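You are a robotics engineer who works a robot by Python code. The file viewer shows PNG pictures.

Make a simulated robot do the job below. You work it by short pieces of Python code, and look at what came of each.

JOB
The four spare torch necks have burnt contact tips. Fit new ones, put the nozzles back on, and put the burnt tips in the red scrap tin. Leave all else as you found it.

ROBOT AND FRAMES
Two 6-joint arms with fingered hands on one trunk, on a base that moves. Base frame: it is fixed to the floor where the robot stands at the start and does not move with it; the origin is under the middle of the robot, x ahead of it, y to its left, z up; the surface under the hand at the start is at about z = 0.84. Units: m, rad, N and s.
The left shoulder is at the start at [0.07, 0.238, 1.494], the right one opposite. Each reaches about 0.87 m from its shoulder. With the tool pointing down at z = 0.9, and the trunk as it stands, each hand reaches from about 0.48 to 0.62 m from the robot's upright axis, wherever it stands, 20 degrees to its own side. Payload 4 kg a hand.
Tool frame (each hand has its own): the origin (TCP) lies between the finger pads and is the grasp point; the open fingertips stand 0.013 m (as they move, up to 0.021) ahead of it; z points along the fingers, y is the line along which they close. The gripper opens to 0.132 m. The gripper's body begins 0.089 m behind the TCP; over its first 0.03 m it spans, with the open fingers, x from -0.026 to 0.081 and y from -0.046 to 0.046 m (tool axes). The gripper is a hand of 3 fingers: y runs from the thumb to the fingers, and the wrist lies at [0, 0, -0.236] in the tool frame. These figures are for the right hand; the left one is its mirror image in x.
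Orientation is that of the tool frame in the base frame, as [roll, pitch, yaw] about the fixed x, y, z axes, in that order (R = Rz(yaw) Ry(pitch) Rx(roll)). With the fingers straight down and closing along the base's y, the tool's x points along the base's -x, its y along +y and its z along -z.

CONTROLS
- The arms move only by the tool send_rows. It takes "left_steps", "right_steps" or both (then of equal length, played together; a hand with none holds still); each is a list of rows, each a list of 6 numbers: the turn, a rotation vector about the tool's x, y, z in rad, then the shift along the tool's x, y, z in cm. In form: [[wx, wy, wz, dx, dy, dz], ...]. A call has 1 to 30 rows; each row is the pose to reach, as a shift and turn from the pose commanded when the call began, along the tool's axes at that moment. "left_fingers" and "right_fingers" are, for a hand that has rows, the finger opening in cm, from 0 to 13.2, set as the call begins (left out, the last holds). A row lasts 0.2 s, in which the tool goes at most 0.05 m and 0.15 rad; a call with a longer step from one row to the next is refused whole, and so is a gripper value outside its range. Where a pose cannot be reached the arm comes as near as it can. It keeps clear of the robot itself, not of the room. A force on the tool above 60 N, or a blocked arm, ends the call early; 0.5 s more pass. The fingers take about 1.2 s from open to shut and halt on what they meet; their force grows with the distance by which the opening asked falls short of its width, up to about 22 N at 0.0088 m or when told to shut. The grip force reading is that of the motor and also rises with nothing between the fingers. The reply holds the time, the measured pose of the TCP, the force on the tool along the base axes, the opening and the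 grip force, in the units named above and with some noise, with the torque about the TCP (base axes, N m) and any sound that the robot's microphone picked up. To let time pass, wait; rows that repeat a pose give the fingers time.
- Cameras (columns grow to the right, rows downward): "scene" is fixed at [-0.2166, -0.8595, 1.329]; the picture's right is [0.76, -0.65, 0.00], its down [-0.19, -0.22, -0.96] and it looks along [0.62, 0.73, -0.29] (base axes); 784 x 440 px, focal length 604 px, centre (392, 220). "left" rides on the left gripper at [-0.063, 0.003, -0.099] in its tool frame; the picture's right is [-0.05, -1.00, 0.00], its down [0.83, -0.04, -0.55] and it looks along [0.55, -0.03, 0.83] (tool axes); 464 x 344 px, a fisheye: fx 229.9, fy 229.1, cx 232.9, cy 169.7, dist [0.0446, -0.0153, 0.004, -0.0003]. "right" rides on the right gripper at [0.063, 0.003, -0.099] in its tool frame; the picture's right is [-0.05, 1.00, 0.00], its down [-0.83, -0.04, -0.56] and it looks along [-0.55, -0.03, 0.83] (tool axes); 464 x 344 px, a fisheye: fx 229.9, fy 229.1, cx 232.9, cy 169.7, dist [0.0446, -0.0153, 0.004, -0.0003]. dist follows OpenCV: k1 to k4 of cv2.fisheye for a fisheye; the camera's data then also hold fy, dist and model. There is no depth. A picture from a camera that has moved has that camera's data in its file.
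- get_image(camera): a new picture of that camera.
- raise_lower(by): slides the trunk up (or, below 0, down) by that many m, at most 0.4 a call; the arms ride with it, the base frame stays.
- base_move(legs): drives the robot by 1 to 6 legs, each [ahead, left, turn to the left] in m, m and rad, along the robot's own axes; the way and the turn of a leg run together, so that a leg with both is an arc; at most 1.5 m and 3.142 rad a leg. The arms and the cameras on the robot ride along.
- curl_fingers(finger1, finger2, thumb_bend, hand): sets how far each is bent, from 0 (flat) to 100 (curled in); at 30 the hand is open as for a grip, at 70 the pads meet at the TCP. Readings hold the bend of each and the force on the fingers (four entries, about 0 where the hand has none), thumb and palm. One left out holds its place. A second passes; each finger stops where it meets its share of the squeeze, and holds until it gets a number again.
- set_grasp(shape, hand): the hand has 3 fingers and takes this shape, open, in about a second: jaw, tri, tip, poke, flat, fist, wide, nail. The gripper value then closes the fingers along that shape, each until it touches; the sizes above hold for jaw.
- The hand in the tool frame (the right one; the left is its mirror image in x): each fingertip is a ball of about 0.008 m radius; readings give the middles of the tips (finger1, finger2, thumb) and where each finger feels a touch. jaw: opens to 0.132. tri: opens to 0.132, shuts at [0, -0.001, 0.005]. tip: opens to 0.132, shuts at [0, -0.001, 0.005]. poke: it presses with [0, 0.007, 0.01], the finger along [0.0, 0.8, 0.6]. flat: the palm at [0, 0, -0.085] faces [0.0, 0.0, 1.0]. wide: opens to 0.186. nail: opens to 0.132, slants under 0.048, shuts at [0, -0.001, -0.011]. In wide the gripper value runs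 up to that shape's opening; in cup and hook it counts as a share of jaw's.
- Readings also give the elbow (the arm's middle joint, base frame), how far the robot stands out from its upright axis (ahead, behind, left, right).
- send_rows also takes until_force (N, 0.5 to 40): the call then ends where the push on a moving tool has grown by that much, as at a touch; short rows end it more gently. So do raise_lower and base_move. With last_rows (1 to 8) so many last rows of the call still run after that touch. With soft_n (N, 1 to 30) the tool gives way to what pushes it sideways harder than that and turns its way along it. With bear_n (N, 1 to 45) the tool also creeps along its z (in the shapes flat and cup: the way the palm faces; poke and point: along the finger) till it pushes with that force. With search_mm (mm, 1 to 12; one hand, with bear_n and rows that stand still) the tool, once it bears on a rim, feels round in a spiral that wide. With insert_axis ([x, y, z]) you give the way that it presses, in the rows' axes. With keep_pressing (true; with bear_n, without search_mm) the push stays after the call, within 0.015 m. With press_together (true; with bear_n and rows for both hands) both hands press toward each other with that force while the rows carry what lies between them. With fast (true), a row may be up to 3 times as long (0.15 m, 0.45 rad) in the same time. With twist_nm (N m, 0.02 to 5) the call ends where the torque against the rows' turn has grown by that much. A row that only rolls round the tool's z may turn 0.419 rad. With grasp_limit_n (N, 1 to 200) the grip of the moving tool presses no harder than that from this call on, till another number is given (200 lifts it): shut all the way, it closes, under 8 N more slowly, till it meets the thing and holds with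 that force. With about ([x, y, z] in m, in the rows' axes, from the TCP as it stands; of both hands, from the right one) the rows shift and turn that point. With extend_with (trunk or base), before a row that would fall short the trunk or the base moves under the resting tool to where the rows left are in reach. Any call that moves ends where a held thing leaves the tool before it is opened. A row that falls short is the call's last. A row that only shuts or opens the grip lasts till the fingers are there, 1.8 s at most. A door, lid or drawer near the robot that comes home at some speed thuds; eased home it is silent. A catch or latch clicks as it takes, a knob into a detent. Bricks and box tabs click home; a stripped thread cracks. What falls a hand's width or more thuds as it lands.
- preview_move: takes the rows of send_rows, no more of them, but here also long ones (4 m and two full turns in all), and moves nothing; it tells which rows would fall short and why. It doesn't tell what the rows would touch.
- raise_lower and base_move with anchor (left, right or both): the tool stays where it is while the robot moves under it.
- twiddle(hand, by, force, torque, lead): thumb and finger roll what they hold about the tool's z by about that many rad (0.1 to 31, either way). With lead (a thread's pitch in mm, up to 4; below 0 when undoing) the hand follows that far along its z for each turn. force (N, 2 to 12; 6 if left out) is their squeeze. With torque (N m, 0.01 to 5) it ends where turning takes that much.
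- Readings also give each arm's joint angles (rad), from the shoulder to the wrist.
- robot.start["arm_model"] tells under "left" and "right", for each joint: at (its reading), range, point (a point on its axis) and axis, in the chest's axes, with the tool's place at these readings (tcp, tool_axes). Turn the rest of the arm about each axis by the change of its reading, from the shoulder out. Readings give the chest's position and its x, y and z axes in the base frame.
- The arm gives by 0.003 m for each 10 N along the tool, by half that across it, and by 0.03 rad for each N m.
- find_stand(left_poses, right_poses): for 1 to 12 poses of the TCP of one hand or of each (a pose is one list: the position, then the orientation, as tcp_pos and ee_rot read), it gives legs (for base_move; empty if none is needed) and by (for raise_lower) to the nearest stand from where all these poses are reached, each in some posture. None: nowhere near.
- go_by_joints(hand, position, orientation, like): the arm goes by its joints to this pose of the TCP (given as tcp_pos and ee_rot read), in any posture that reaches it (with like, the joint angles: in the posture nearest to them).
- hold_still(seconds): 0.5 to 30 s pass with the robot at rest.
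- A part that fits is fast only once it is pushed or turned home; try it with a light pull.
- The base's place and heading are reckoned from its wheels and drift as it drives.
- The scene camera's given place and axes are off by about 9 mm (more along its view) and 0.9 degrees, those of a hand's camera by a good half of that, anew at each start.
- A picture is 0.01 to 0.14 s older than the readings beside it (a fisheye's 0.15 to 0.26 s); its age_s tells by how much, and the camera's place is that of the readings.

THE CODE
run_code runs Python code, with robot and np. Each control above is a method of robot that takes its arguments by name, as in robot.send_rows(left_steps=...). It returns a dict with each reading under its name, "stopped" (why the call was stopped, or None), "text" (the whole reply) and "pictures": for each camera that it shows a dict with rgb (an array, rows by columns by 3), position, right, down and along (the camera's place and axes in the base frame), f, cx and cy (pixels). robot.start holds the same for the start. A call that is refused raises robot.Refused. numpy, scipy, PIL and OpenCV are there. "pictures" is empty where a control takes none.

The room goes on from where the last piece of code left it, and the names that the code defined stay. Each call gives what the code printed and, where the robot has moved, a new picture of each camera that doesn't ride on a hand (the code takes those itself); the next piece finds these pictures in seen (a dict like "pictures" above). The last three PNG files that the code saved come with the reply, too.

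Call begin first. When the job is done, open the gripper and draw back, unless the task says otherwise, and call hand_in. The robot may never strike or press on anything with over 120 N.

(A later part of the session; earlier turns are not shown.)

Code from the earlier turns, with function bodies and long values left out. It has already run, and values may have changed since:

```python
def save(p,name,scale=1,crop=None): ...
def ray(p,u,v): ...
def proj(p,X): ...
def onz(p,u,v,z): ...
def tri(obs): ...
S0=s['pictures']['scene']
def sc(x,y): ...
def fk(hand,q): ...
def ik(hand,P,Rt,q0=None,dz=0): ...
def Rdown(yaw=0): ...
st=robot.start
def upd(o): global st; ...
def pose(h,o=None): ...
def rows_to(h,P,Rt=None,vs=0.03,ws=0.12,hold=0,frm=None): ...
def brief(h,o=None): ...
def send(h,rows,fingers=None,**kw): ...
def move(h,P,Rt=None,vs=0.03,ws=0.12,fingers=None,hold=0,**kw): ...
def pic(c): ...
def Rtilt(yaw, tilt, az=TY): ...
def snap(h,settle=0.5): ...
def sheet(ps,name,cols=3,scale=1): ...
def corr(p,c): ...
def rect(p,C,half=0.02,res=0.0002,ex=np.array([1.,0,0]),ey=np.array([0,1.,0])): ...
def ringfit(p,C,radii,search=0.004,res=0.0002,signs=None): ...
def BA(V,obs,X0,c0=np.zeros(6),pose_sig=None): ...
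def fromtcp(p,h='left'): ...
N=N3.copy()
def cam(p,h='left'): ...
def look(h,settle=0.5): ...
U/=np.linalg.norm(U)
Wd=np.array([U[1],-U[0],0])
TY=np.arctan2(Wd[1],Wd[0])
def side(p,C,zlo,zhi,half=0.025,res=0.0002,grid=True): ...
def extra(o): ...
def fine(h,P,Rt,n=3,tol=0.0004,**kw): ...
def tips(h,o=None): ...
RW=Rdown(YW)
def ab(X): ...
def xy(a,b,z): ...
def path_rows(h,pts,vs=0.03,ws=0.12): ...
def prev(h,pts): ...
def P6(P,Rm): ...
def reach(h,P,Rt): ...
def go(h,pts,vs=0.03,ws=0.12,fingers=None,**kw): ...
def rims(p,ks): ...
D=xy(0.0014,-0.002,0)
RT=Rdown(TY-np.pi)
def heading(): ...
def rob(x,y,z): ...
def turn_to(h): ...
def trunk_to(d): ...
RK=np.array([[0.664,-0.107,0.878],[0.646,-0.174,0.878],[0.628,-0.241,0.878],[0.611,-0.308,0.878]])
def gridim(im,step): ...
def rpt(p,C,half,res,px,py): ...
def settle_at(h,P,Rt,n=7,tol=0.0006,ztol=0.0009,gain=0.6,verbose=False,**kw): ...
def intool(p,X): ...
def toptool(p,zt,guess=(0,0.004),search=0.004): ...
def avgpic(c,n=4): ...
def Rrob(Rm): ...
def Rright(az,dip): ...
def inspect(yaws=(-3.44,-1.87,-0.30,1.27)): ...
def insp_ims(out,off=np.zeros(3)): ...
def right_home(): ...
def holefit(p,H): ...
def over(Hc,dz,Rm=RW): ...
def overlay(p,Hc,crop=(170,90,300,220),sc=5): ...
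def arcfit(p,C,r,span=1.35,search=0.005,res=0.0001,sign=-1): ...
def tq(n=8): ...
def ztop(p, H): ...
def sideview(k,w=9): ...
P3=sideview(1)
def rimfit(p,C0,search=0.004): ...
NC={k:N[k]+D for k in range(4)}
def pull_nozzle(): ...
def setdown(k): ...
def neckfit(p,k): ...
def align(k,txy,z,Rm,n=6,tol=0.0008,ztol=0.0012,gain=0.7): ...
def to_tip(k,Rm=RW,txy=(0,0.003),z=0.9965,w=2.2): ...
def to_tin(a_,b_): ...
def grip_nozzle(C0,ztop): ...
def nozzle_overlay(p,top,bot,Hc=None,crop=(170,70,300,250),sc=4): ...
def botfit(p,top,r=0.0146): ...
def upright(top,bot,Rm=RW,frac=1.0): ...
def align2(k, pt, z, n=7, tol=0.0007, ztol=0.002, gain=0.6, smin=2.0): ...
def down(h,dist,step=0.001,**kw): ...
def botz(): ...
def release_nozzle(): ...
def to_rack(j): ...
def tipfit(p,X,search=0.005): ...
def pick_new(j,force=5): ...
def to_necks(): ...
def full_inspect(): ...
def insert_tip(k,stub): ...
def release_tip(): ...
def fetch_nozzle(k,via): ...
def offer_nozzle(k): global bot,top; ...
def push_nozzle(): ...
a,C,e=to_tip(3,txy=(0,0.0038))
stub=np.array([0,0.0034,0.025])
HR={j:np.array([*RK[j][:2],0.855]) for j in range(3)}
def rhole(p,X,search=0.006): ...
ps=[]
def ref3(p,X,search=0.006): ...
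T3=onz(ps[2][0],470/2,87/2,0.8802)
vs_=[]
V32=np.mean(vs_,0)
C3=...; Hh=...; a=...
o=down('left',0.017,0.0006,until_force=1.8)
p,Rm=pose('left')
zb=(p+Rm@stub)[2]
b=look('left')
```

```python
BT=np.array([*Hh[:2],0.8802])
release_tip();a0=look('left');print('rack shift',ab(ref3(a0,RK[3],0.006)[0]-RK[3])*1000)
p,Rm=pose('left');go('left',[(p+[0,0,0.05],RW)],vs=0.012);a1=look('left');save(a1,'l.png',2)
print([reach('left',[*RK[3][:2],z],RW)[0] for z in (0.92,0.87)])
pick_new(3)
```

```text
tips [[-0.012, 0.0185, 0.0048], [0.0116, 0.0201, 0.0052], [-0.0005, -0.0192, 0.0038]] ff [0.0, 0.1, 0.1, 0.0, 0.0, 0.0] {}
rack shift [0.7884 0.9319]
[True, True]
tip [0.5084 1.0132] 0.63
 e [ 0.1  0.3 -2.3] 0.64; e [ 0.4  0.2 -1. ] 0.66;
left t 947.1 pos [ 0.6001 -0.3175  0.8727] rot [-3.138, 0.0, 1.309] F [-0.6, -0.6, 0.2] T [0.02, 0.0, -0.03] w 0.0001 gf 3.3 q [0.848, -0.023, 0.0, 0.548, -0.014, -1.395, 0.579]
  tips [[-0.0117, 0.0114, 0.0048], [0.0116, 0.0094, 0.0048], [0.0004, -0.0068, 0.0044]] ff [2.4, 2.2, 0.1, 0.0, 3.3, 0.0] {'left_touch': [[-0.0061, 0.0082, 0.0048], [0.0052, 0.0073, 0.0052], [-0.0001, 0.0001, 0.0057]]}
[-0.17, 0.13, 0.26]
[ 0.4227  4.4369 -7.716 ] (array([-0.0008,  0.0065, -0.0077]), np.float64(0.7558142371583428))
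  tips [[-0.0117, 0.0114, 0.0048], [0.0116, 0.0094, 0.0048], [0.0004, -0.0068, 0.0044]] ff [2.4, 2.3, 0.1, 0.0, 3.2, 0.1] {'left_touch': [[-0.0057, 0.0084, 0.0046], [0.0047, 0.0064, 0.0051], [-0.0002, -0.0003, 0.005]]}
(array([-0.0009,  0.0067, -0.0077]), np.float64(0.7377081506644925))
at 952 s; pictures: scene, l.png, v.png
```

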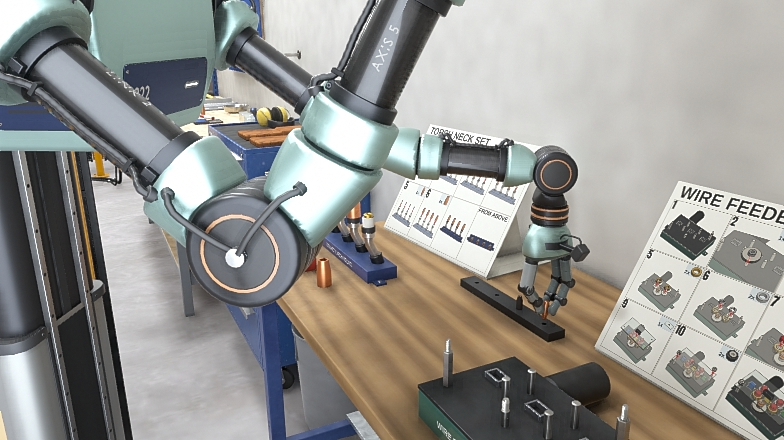

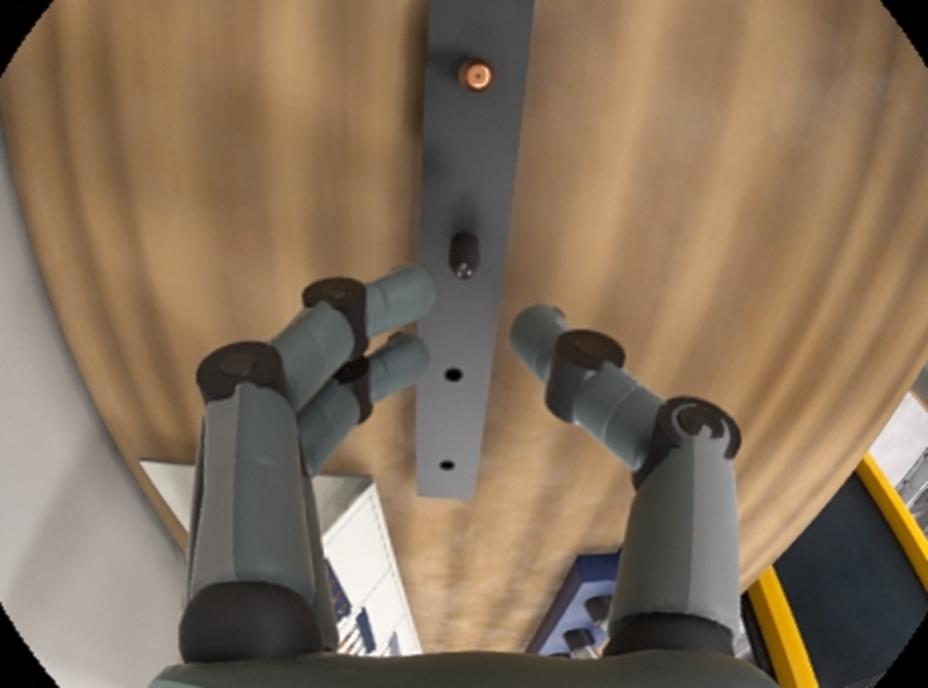

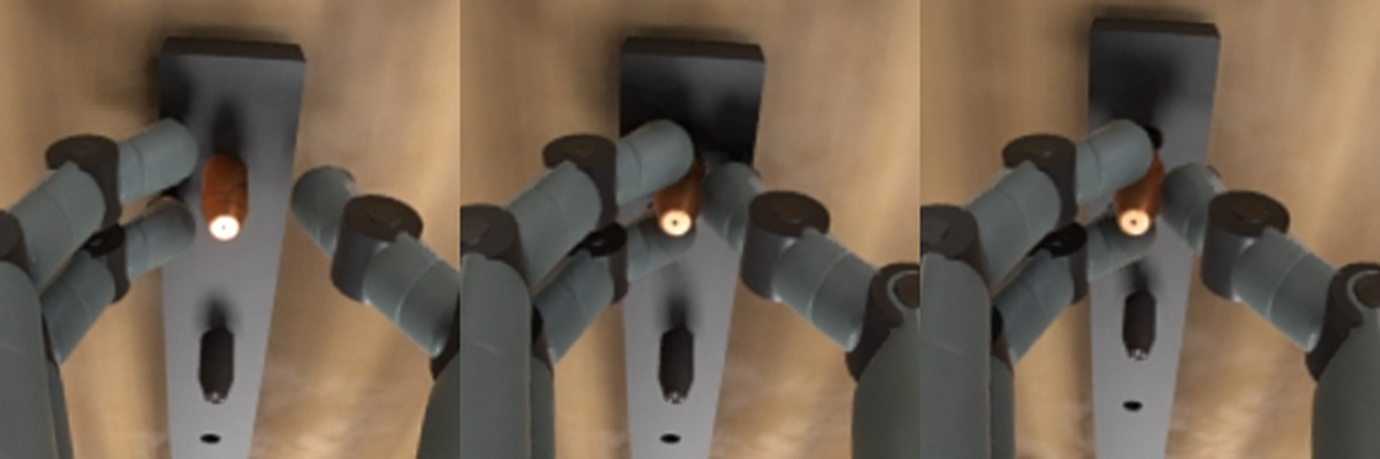

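```python
to_necks();out=full_inspect();a=look('left');print(toptool(a,-0.0077,(0,0.006)))
```

```text
trunk [-0.94, 0.0]
base [0.0011, -0.0022, -0.322]
  tips [[-0.0117, 0.0114, 0.0048], [0.0116, 0.0094, 0.0048], [0.0004, -0.0068, 0.0044]] ff [2.5, 2.3, 0.0, 0.0, 3.0, 0.0] {'left_touch': [[-0.006, 0.0078, 0.005], [0.0052, 0.0063, 0.0047], [0.0003, 0.0005, 0.0045]]}
  tips [[-0.0117, 0.0114, 0.0048], [0.0116, 0.0094, 0.0048], [0.0004, -0.0068, 0.0044]] ff [2.6, 2.5, 0.0, 0.0, 2.9, 0.1] {'left_touch': [[-0.0066, 0.0081, 0.005], [0.0054, 0.0061, 0.0051], [0.0008, 0.0006, 0.0041]]}
(array([-0.001 ,  0.0071, -0.0077]), np.float64(0.6632542364746334))
at 991 s; pictures: scene, v.png
```

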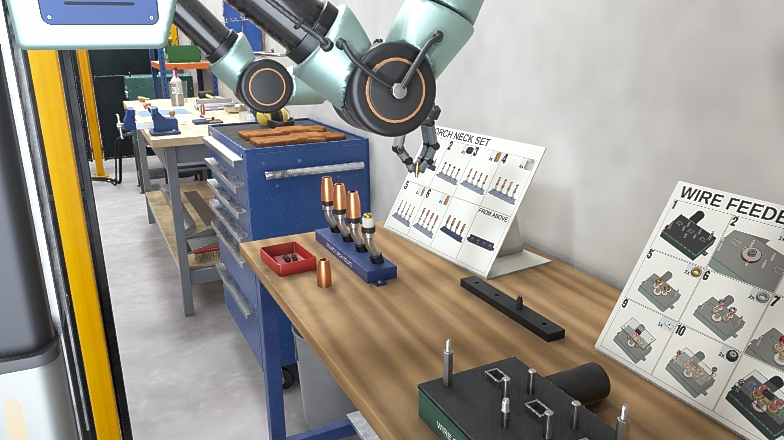

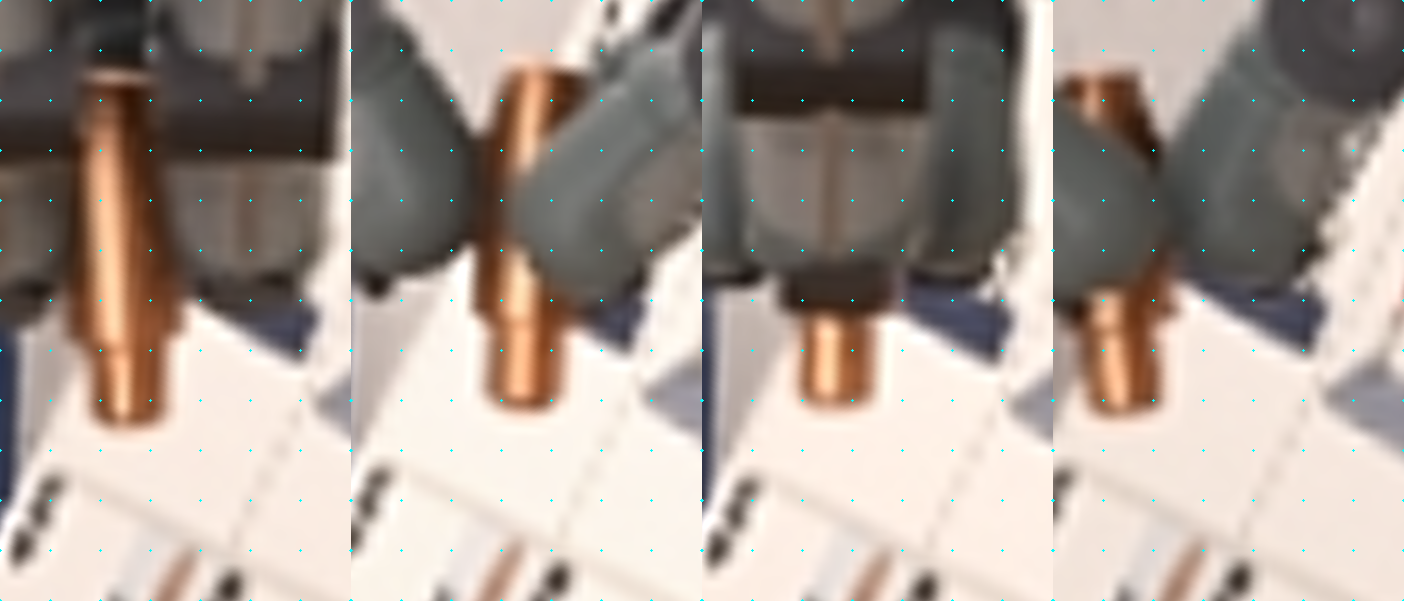

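```python
def insert_tip(k,stub,Rm=RW):
    go('left',[(np.array([*NC[k][:2],1.035])-Rm@stub,Rm)],vs=0.025)
    a=look('left');C,s=neckfit(a,k);Hh=holefit(a,C);print('neck',ab(C-NC[k])*1000,round(s,1),'hole-arc',ab(Hh-C)*1000)
    NC[k]=np.array([C[0],C[1],NC[k][2]])
    o=move('left',np.array([*C[:2],0.984])-Rm@stub,Rm,vs=0.006,until_force=2)
    if o['stopped']: raise RuntimeError('touched early')
    a,C,e=align2(k,stub,0.983,tol=0.0006,ztol=0.0018,n=9)
    o=down('left',0.016,0.0006,until_force=2);p,Rm=pose('left');zb=(p+Rm@stub)[2];print('stub end z',round(zb,4));brief('left');tips('left')
    b=look('left');save(overlay(b,neckfit(b,k)[0]),'v.png');save(pic('scene'),'s.png',8,(310,160,390,250))
    return zb
stub=np.array([0,0.00505,0.0245]);Ru=upright(np.array([-0.0012,0.0071,-0.0095]),stub)
zb=insert_tip(3,stub,Ru)
if zb<0.9735:
    release_tip();p,Rm=pose('left');go('left',[(p+[0,0,0.03],Rm),(p+[0,0,0.05],RW)],vs=0.012);P6_=sideview(3)
    sheet([side(P3,N[1]+D,0.93,1.015,half=0.02,res=0.00012),side(P6_,NC[3],0.93,1.015,half=0.02,res=0.00012)],'l.png',2)
```

```text
neck [-1.6372 -0.7913] 3.0 hole-arc [-0.0329 -0.2672]
 e [ 1.1  0.2 -0.7] 3.2; e [ 1.   0.1 -0.8] 3.2; e [-0.7 -0.5  2.1] 3.1; e [-0.3  0.5 -0.9] 3.1; e [-0.8 -0.1 -0.3] 3.1; e [ 0.4 -0.1 -0.1] 3.1;
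STOPPED: stopped in row 23 (left hand): the force on the tool changed by as much as was asked; the commanded pose now lies on the row's line, as far along as the tool got
  >> stopped in row 23 (left hand): the force on the tool changed by as much as was asked; the commanded pose now lies on the row's line, as far along as the tool got
stub end z 0.9725
left t 1006.1 pos [0.5429 0.0892 0.9966] rot [3.08, 0.036, 1.319] F [0.4, -0.4, 1.4] T [-0.01, -0.03, 0.05] w 0.0 gf 3.1 q [0.169, 0.087, 0.0, 1.655, 0.119, -1.758, 0.087]
  tips [[-0.0117, 0.0114, 0.0048], [0.0116, 0.0094, 0.0048], [0.0004, -0.0068, 0.0044]] ff [2.9, 2.7, 0.0, 0.0, 3.3, 0.0] {'left_touch': [[-0.0056, 0.0079, 0.0049], [0.0047, 0.0076, 0.0049], [0.0004, 0.0009, 0.0051]]}
  tips [[-0.0119, 0.0197, 0.0045], [0.0119, 0.0182, 0.0053], [-0.0002, -0.0197, 0.0045]] ff [0.1, 0.0, 0.0, 0.0, 0.0, 0.0] {}
at 1018 s; pictures: scene, v.png, s.png, l.png
```

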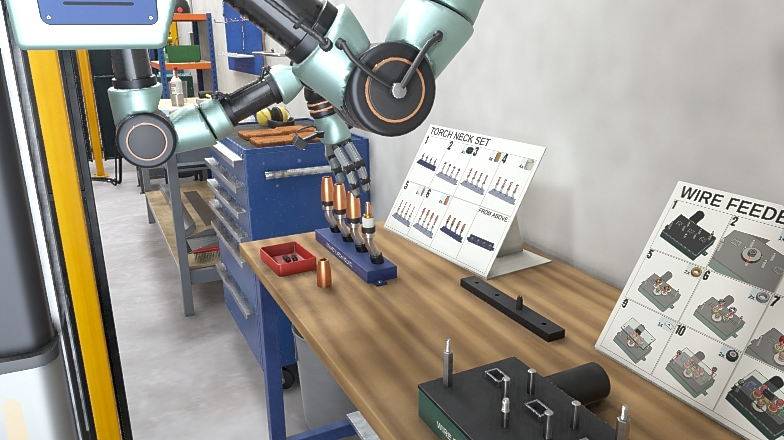

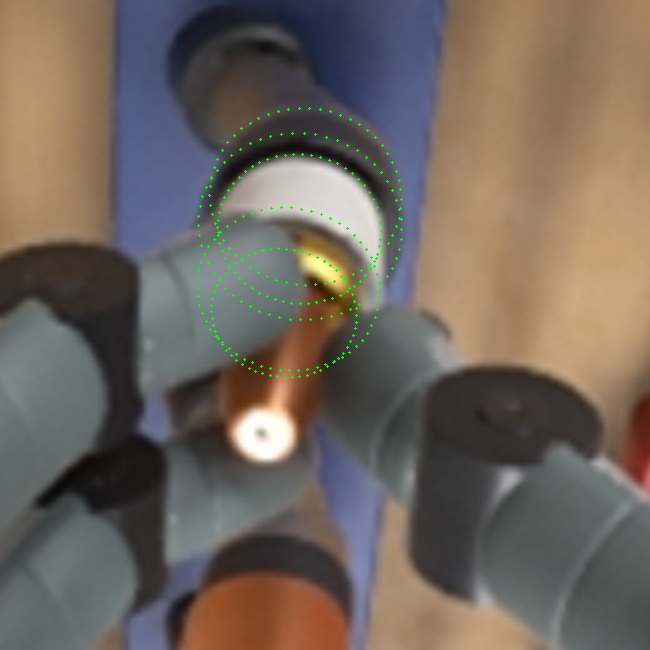

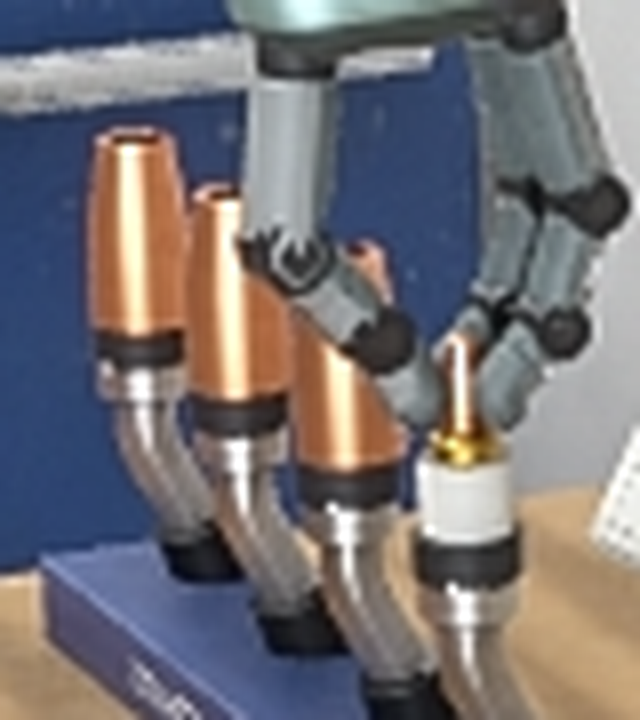

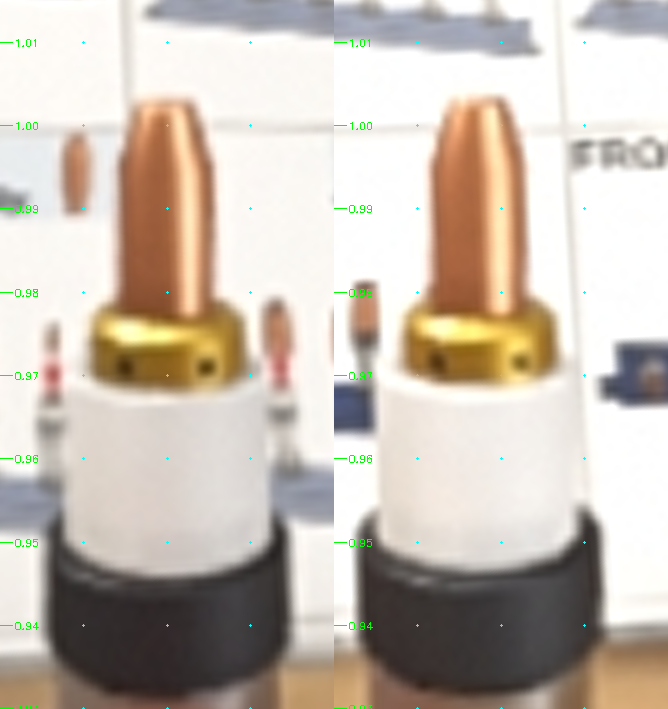

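```python
go('left',[(xy(.47,.27,1.06),RW)])
C,top=fetch_nozzle(3,xy(.425,.28,1.055))
go('left',[(pose('left')[0]+[0,0,0.06],RW),(xy(.405,.235,.98),RW),(xy(.42,.28,1.058),RW),(xy(.47,.25,1.058),RW)],vs=0.02)
z=offer_nozzle(3)
if z<0.962: print(push_nozzle())
```

```text
1.04 [0.3185 3.4969] 1.41
1.0 [-0.4538  1.3282] 1.55
0.96 [0.614  3.1612] 1.61
rim [-1.4961 -0.6015] 1.73
 e [-0.2 -0.2 -0.9];
left t 1039.8 pos [0.4492 0.1142 0.8565] rot [-3.14, -0.002, 1.315] F [-0.7, 0.3, 0.9] T [0.01, 0.01, 0.0] w 0.0243 gf 15.2 q [-0.07, 0.038, 0.0, 1.491, 0.037, -1.419, 0.066]
  tips [[-0.0113, 0.0199, 0.0045], [0.0116, 0.016, 0.0032], [-0.0004, -0.0204, 0.0025]] ff [7.3, 5.2, 0.0, 0.0, 12.2, 0.1] {'left_touch': [[-0.0103, 0.0143, 0.0047], [0.0067, 0.0114, 0.0044], [-0.0027, -0.0137, 0.0036]]}
[0.03, 0.18, 0.1]
rim in tool [ -0.1692   0.7958 -38.5017] -> [ -2.2211   1.6422 -38.8072]
neck [1.1246 1.3494] 2.9 top [ -1.8216   2.3636 -38.8061] bot [-1.6517  0.9182 19.8954]
 e [-0.3 -0.2 -0.5] 3.0;
 e [1.  0.3 0.1] 3.2; e [ 0.7  0.1 -0.5] 3.1;
STOPPED: stopped in row 23 (left hand): the force on the tool changed by as much as was asked; the commanded pose now lies on the row's line, as far along as the tool got
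  >> stopped in row 23 (left hand): the force on the tool changed by as much as was asked; the commanded pose now lies on the row's line, as far along as the tool got
left t 1056.0 pos [0.5472 0.0899 0.9775] rot [3.125, -0.002, 1.32] F [0.7, 1.8, -1.1] T [0.01, -0.03, 0.02] w 0.0224 gf 22.1 q [0.211, 0.061, 0.0, 1.552, 0.059, -1.742, 0.072]
bottom z 0.9576
  >> heard: snap
left t 1061.5 pos [0.5498 0.0884 0.9665] rot [3.12, 0.0, 1.319] F [0.8, 4.0, 10.0] T [0.02, 0.01, 0.02] w 0.0228 gf 22.3 q [0.213, 0.059, 0.0, 1.51, 0.056, -1.698, 0.07]
bottom z 0.9466
[0.22, 4.47, 10.55] True
True
at 1062 s; pictures: scene, v.png, s.png
```

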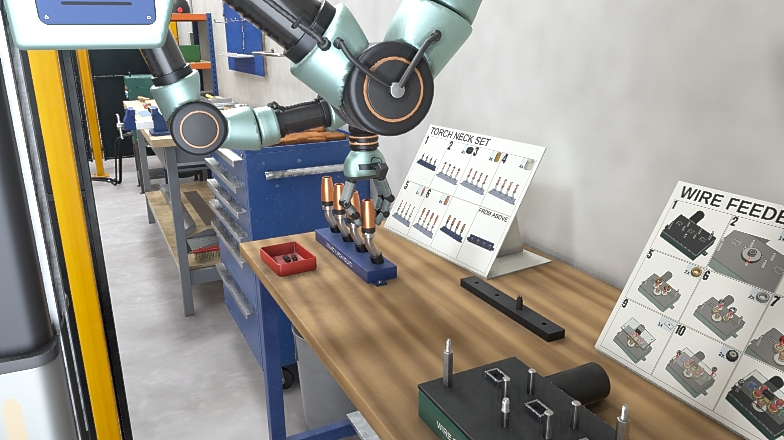

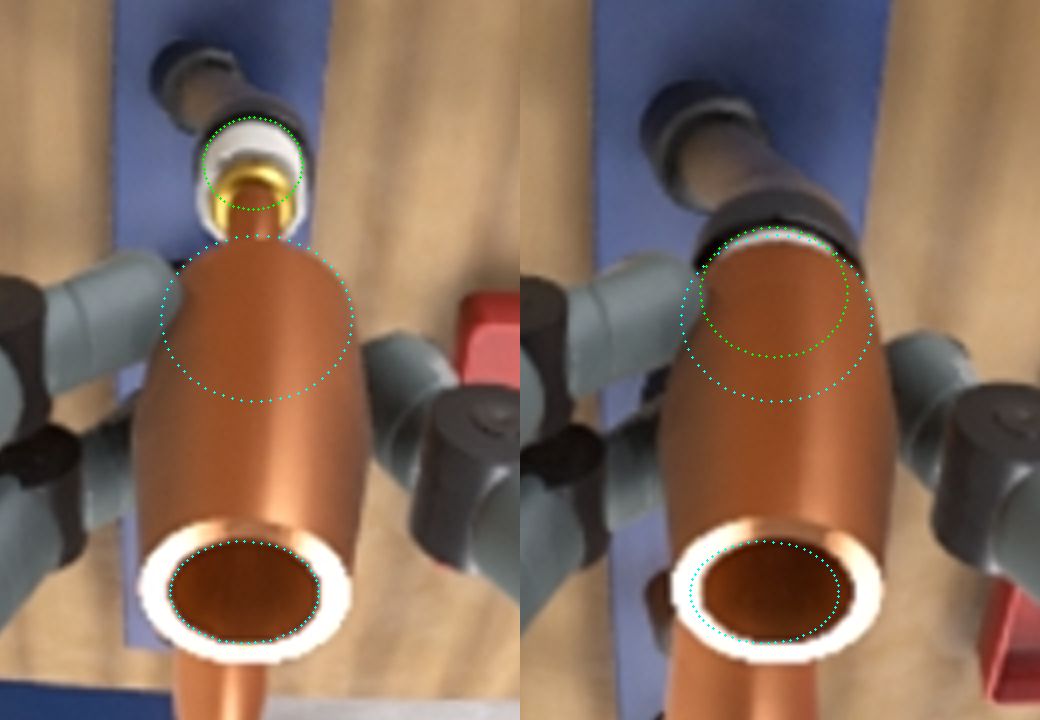

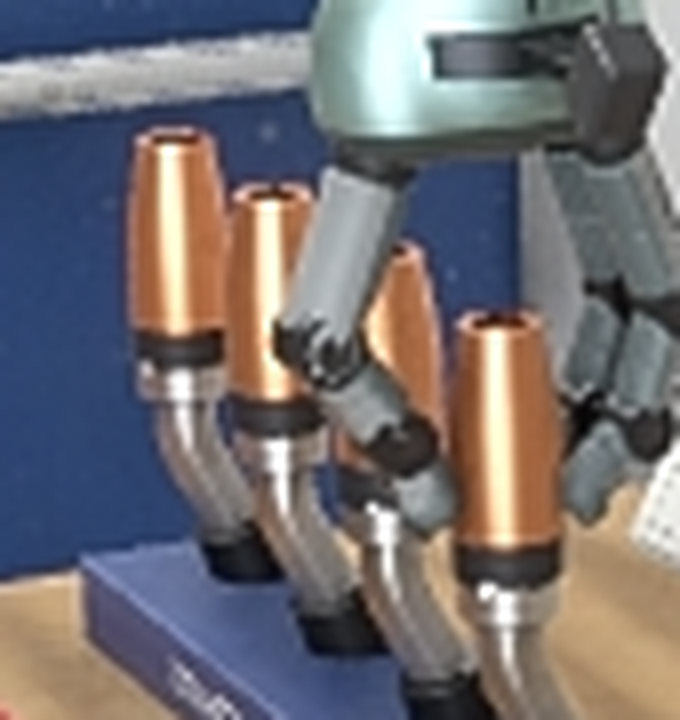

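```python
release_nozzle();to_rack(2)
G=np.array([*BT[:2],0.8735])-0.0038*RW[:,1]
go('left',[(G+[0,0,0.045],RW)],fingers=2.4)
H3=np.array([*RK[3][:2],0.855]);a=look('left');H3n,s=rhole(a,H3,0.008);print(ab(H3n-H3)*1000,s)
Cb=H3n+V32;G=np.array([*Cb[:2],0.8735])-0.0038*RW[:,1]
o=move('left',G,RW,vs=0.008,until_force=3)
for i in range(8):
    a=look('left');H3n,s=rhole(a,H3n,0.004);Cb=H3n+V32;Cb[2]=0.8802;t=intool(a,Cb);e=t-np.array([0,0.0038,-0.0067]);print(' e',np.round(e*1000,1),round(s,2),end=';')
    if (np.linalg.norm(e[:2])<0.0008 and abs(e[2])<0.0011) or i==7: break
    send('left',[[0,0,0,*map(float,e*100*0.6)]]*2)
save(a,'l.png',2);save(gridim(rect(a,Cb,0.015,0.0001),50),'v.png',1.5)
```

```text
F [0.9, 3.8, 6.7]
  tips [[-0.0121, 0.0323, 0.0048], [0.0118, 0.0333, 0.0056], [0.0001, -0.0346, 0.0034]] ff [0.1, 0.1, 0.0, 0.0, 0.0, 0.0] {}
base [-0.0011, 0.0011, -0.828]
trunk [-0.83, 0.11]
[-0.1302  0.6896] 0.48055939429291794
 e [-0.   0.3  0.6] 0.6;
at 1078 s; pictures: scene, l.png, v.png
```

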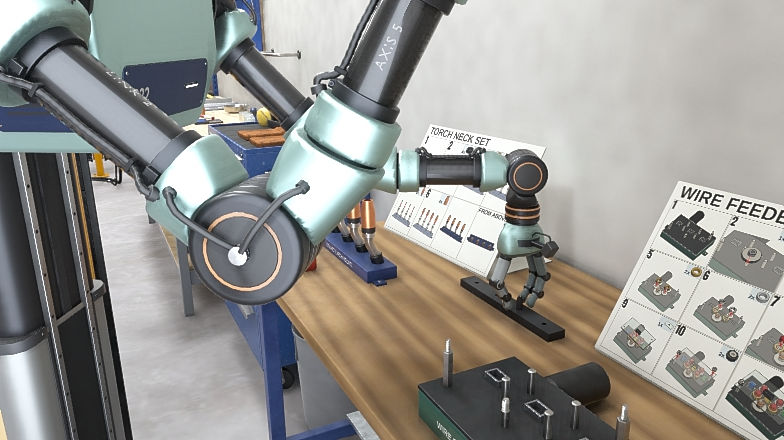

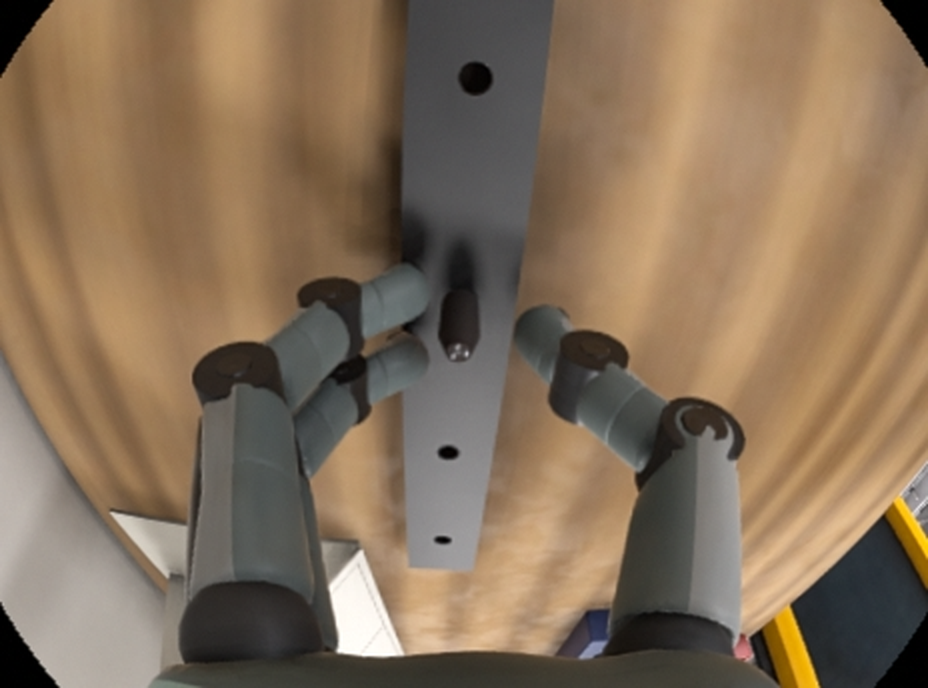

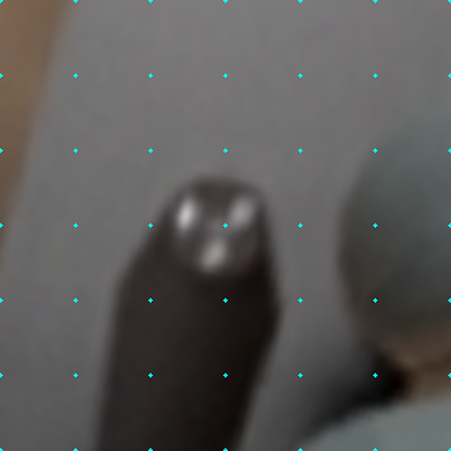

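```python
o=send('left',[[0]*6]*8,fingers=0,grasp_limit_n=5);tips('left')
o=send('left',[[0,0,0,0,0,-0.1*(i+1)] for i in range(18)],until_force=4);tips('left')
if o['stopped'] or st['left_finger forces'][0]<1: raise RuntimeError('check')
to_necks()
go('left',[(xy(.50,.30,1.06),RW)])
a_,b_=0.372,0.385
go('left',[(xy(.42,.37,1.055),Rdown(TY-2.4)),(xy(a_,b_,0.98),RT),(xy(a_,b_,0.91),RT)],vs=0.02);tips('left')
b0=look('left')
move('left',xy(a_,b_,0.881),RT,vs=0.005,until_force=2.5);brief('left')
send('left',[[0]*6]*5,fingers=2.2);tips('left')
if st['left_finger forces'][0]>0.5:
    o=upd(robot.curl_fingers(finger1=72,finger2=60,hand='left'));extra(o);tips('left')
if st['left_finger forces'][0]>0.5: raise RuntimeError('still wedged')
go('left',[(xy(a_,b_,0.925),RT)],vs=0.015);send('left',[[0]*6]*3,fingers=7);b=look('left');sheet([b0,b],'v.png',2,1.5)
```

```text
tips [[-0.0114, 0.0089, 0.006], [0.0121, 0.0081, 0.0058], [0.0, -0.0089, 0.0043]] ff [3.7, 2.7, 0.1, 0.0, 5.0, 0.1] {'left_touch': [[-0.0059, 0.0061, 0.005], [0.0057, 0.0054, 0.0048], [0.0002, -0.0008, 0.0052]]}
  tips [[-0.0114, 0.0089, 0.006], [0.0121, 0.0081, 0.0058], [0.0, -0.0089, 0.0043]] ff [3.9, 2.9, 0.0, 0.0, 4.8, 0.1] {'left_touch': [[-0.0055, 0.0057, 0.0049], [0.0069, 0.0054, 0.0048], [0.0005, -0.0008, 0.0049]]}
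trunk [-0.94, 0.0]
base [-0.0008, -0.0049, -0.33]
  tips [[-0.0114, 0.0089, 0.006], [0.0121, 0.0081, 0.0058], [0.0, -0.0089, 0.0043]] ff [4.0, 2.9, 0.0, 0.0, 4.6, 0.0] {'left_touch': [[-0.0061, 0.0061, 0.0041], [0.006, 0.0057, 0.0048], [-0.0001, -0.0006, 0.0056]]}
  tips [[-0.0114, 0.0089, 0.006], [0.0121, 0.0081, 0.0058], [0.0, -0.0089, 0.0043]] ff [4.3, 3.4, 0.0, 0.0, 4.2, 0.0] {'left_touch': [[-0.0061, 0.0069, 0.0052], [0.0056, 0.0055, 0.005], [0.0001, -0.0007, 0.0055]]}
left t 1098.1 pos [0.4562 0.2767 0.8798] rot [-3.138, -0.001, -0.26] F [-0.1, -0.3, -0.8] T [0.01, -0.03, 0.01] w 0.0 gf 5.4 q [-0.223, 0.513, 0.0, 1.567, 0.508, -1.339, -1.504]
  tips [[-0.0118, 0.0191, 0.0051], [0.0119, 0.0194, 0.0054], [-0.0003, -0.0202, 0.0031]] ff [0.1, 0.0, 0.1, 0.0, 0.0, 0.1] {}
at 1103 s; pictures: scene, v.png
```

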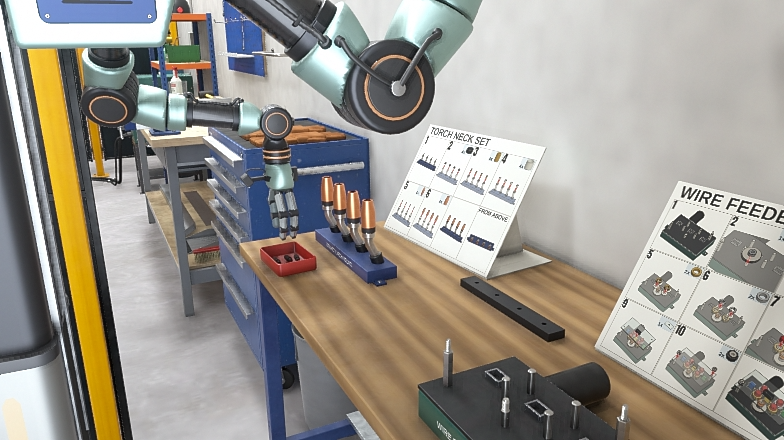

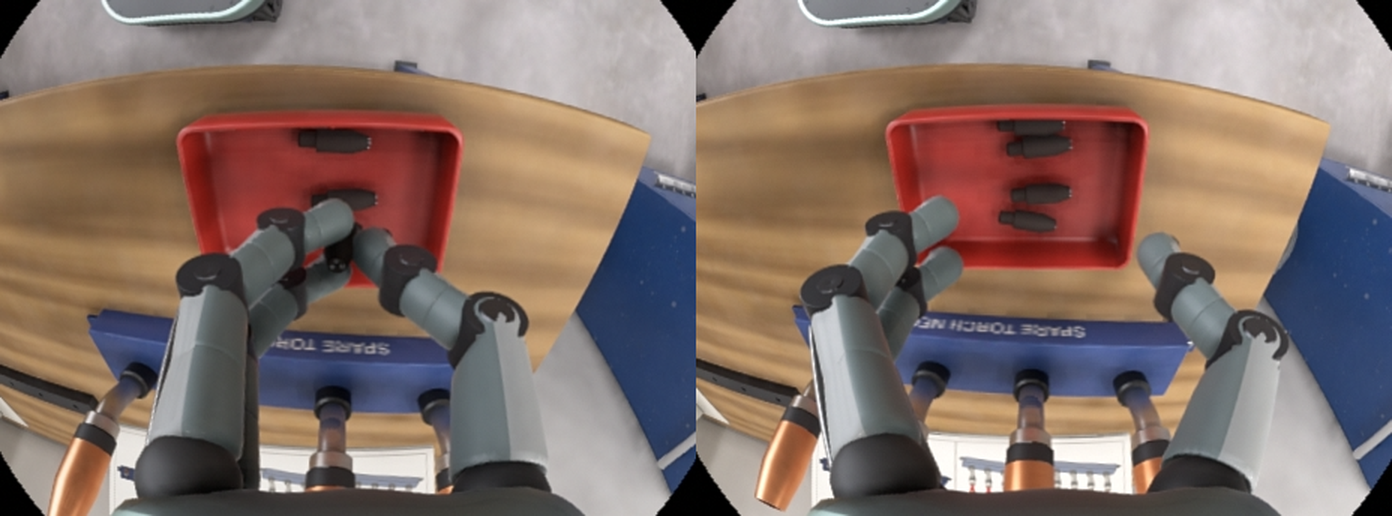

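```python
go('left',[(xy(a_,b_,0.98),RT),(xy(.42,.37,1.055),Rdown(TY-2.4)),(xy(.48,.36,1.06),RW)],vs=0.03)
upd(robot.set_grasp(shape='jaw',hand='left'))
ims=[]
for k in range(4):
    go('left',[(np.array([*NC[k][:2],1.05])+0.05*Wd,RT)],ws=0.14);a=look('left');C,s=rimfit(a,NC[k]);ims.append(rect(a,C,0.017,0.0001))
sheet(ims,'l.png',4)
go('left',[(xy(.47,.346,1.05),Rtilt(-np.pi+TY,0.3))]);go('left',[(xy(.43,.346,1.02),Rtilt(-np.pi+TY,0.8))])
Pf=look('left');sheet([side(Pf,NC[k],0.915,1.02,res=0.00016) for k in range(4)],'v.png',4)
go('left',[(xy(.45,.346,1.15),Rtilt(-np.pi+TY,0.8)),(xy(.45,.346,1.25),Rtilt(-np.pi+TY,0.9))]);brief('left');brief('right')
upd(robot.hold_still(seconds=2));sf=pic('scene')
save(np.hstack([S0['rgb'][150:440,220:700],sf['rgb'][150:440,220:700]]),'s.png',1.45)
```

```text
Traceback (most recent call last):
  File "code91", line 10, in <module>
    go('left',[(xy(.45,.346,1.15),Rtilt(-np.pi+TY,0.8)),(xy(.45,.346,1.25),Rtilt(-np.pi+TY,0.9))]);brief('left');brief('right')
    ~~^^^^^^^^^^^^^^^^^^^^^^^^^^^^^^^^^^^^^^^^^^^^^^^^^^^^^^^^^^^^^^^^^^^^^^^^^^^^^^^^^^^^^^^^^^^^
  File "code22", line 7, in go
    if 'every row is in reach' not in t: raise RuntimeError(t)
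                                         ^^^^^^^^^^^^^^^^^^^^^
RuntimeError: left hand would fall short: row 4, 5, 6, 7, 8, 9 (row 4: the arm can't take that pose from this posture; short by 0.016 m and 0.0 rad; the last pose is in reach with the trunk moved by -0.35 m; with extend_with the robot looks for a place from which the rows are in reach)
left fingertips at the last pose, as now bent (base frame): [[0.502, 0.15, 1.238], [0.517, 0.147, 1.256], [0.545, 0.293, 1.249]]
at 1121 s; pictures: scene, l.png, v.png
```

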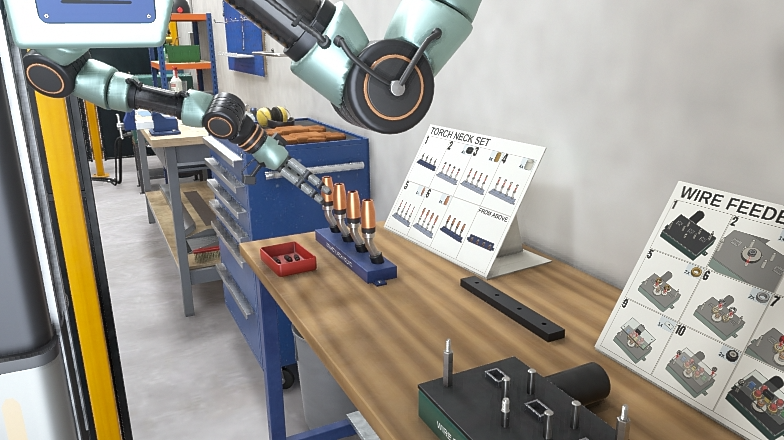

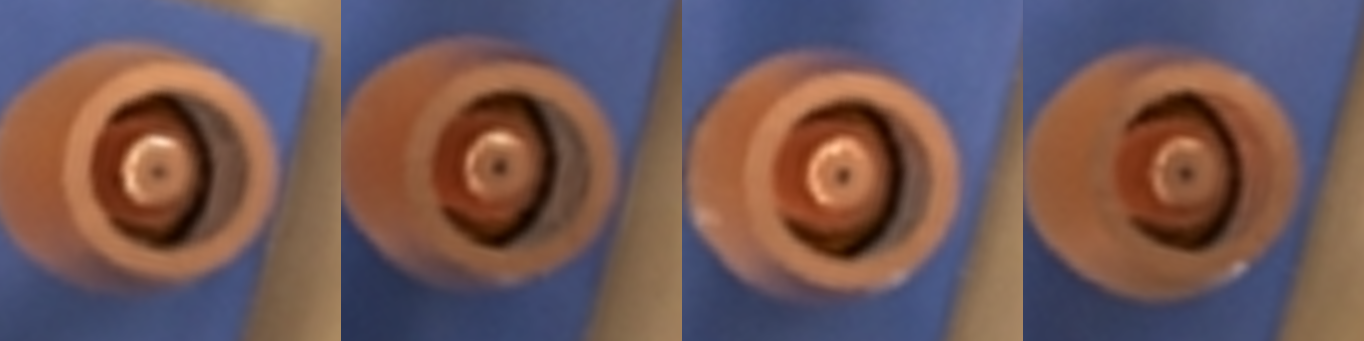

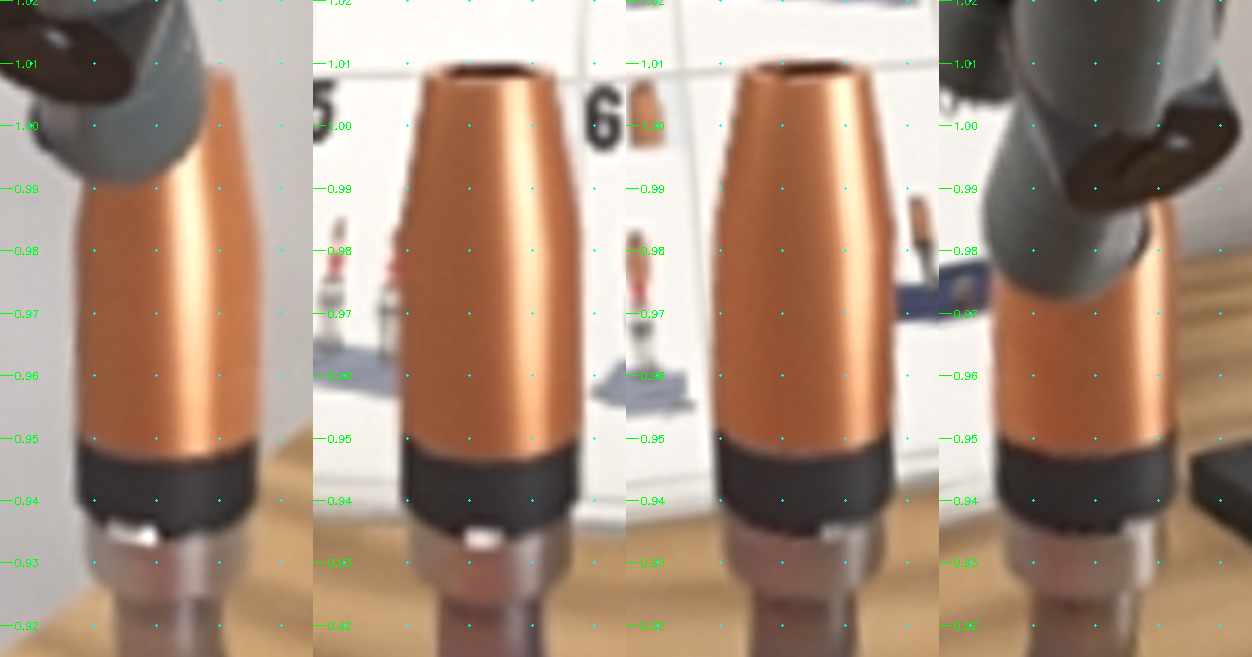

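```python
go('left',[(xy(.44,.346,1.07),Rtilt(-np.pi+TY,0.65)),(xy(.52,.33,1.14),Rtilt(-np.pi+TY,0.55)),(xy(.56,.31,1.24),Rtilt(-np.pi+TY,0.65))]);brief('left');brief('right')
upd(robot.hold_still(seconds=3));extra(st);sf=pic('scene')
save(np.hstack([S0['rgb'][150:440,220:700],sf['rgb'][150:440,220:700]]),'s.png',1.45)
```

```text
left t 1123.3 pos [0.6197 0.1592 1.2425] rot [-3.133, -0.645, -0.255] F [-0.7, 0.7, -0.6] T [0.02, 0.01, -0.02] w 0.1316 gf 0.0 q [0.188, 0.695, 0.0, 2.213, 0.562, -1.649, -1.122]
right t 1123.3 pos [ 0.6041 -0.4767  1.5658] rot [0.411, 1.486, 0.059] F [0.4, 0.4, 0.7] T [-0.01, 0.04, 0.0] w 0.132 gf 0.1 q [0.761, 0.052, 0.0, 1.906, 0.009, -1.016, -1.503]
at 1126 s; pictures: scene, s.png
```

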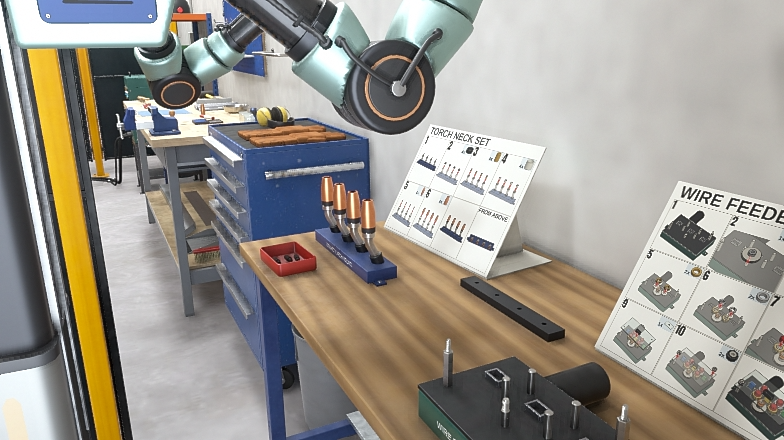

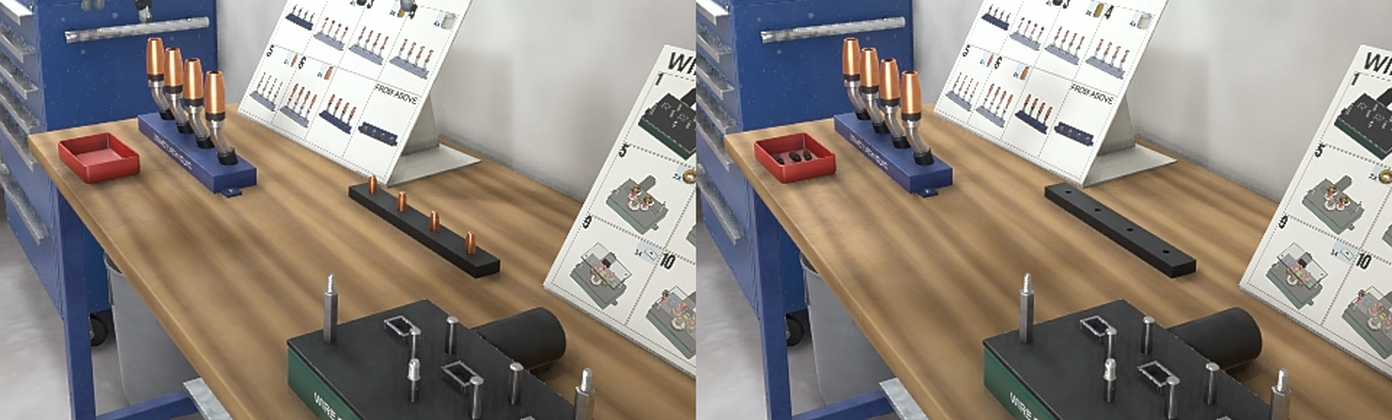

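Request:
hand_in()

```text
Handed in.
```

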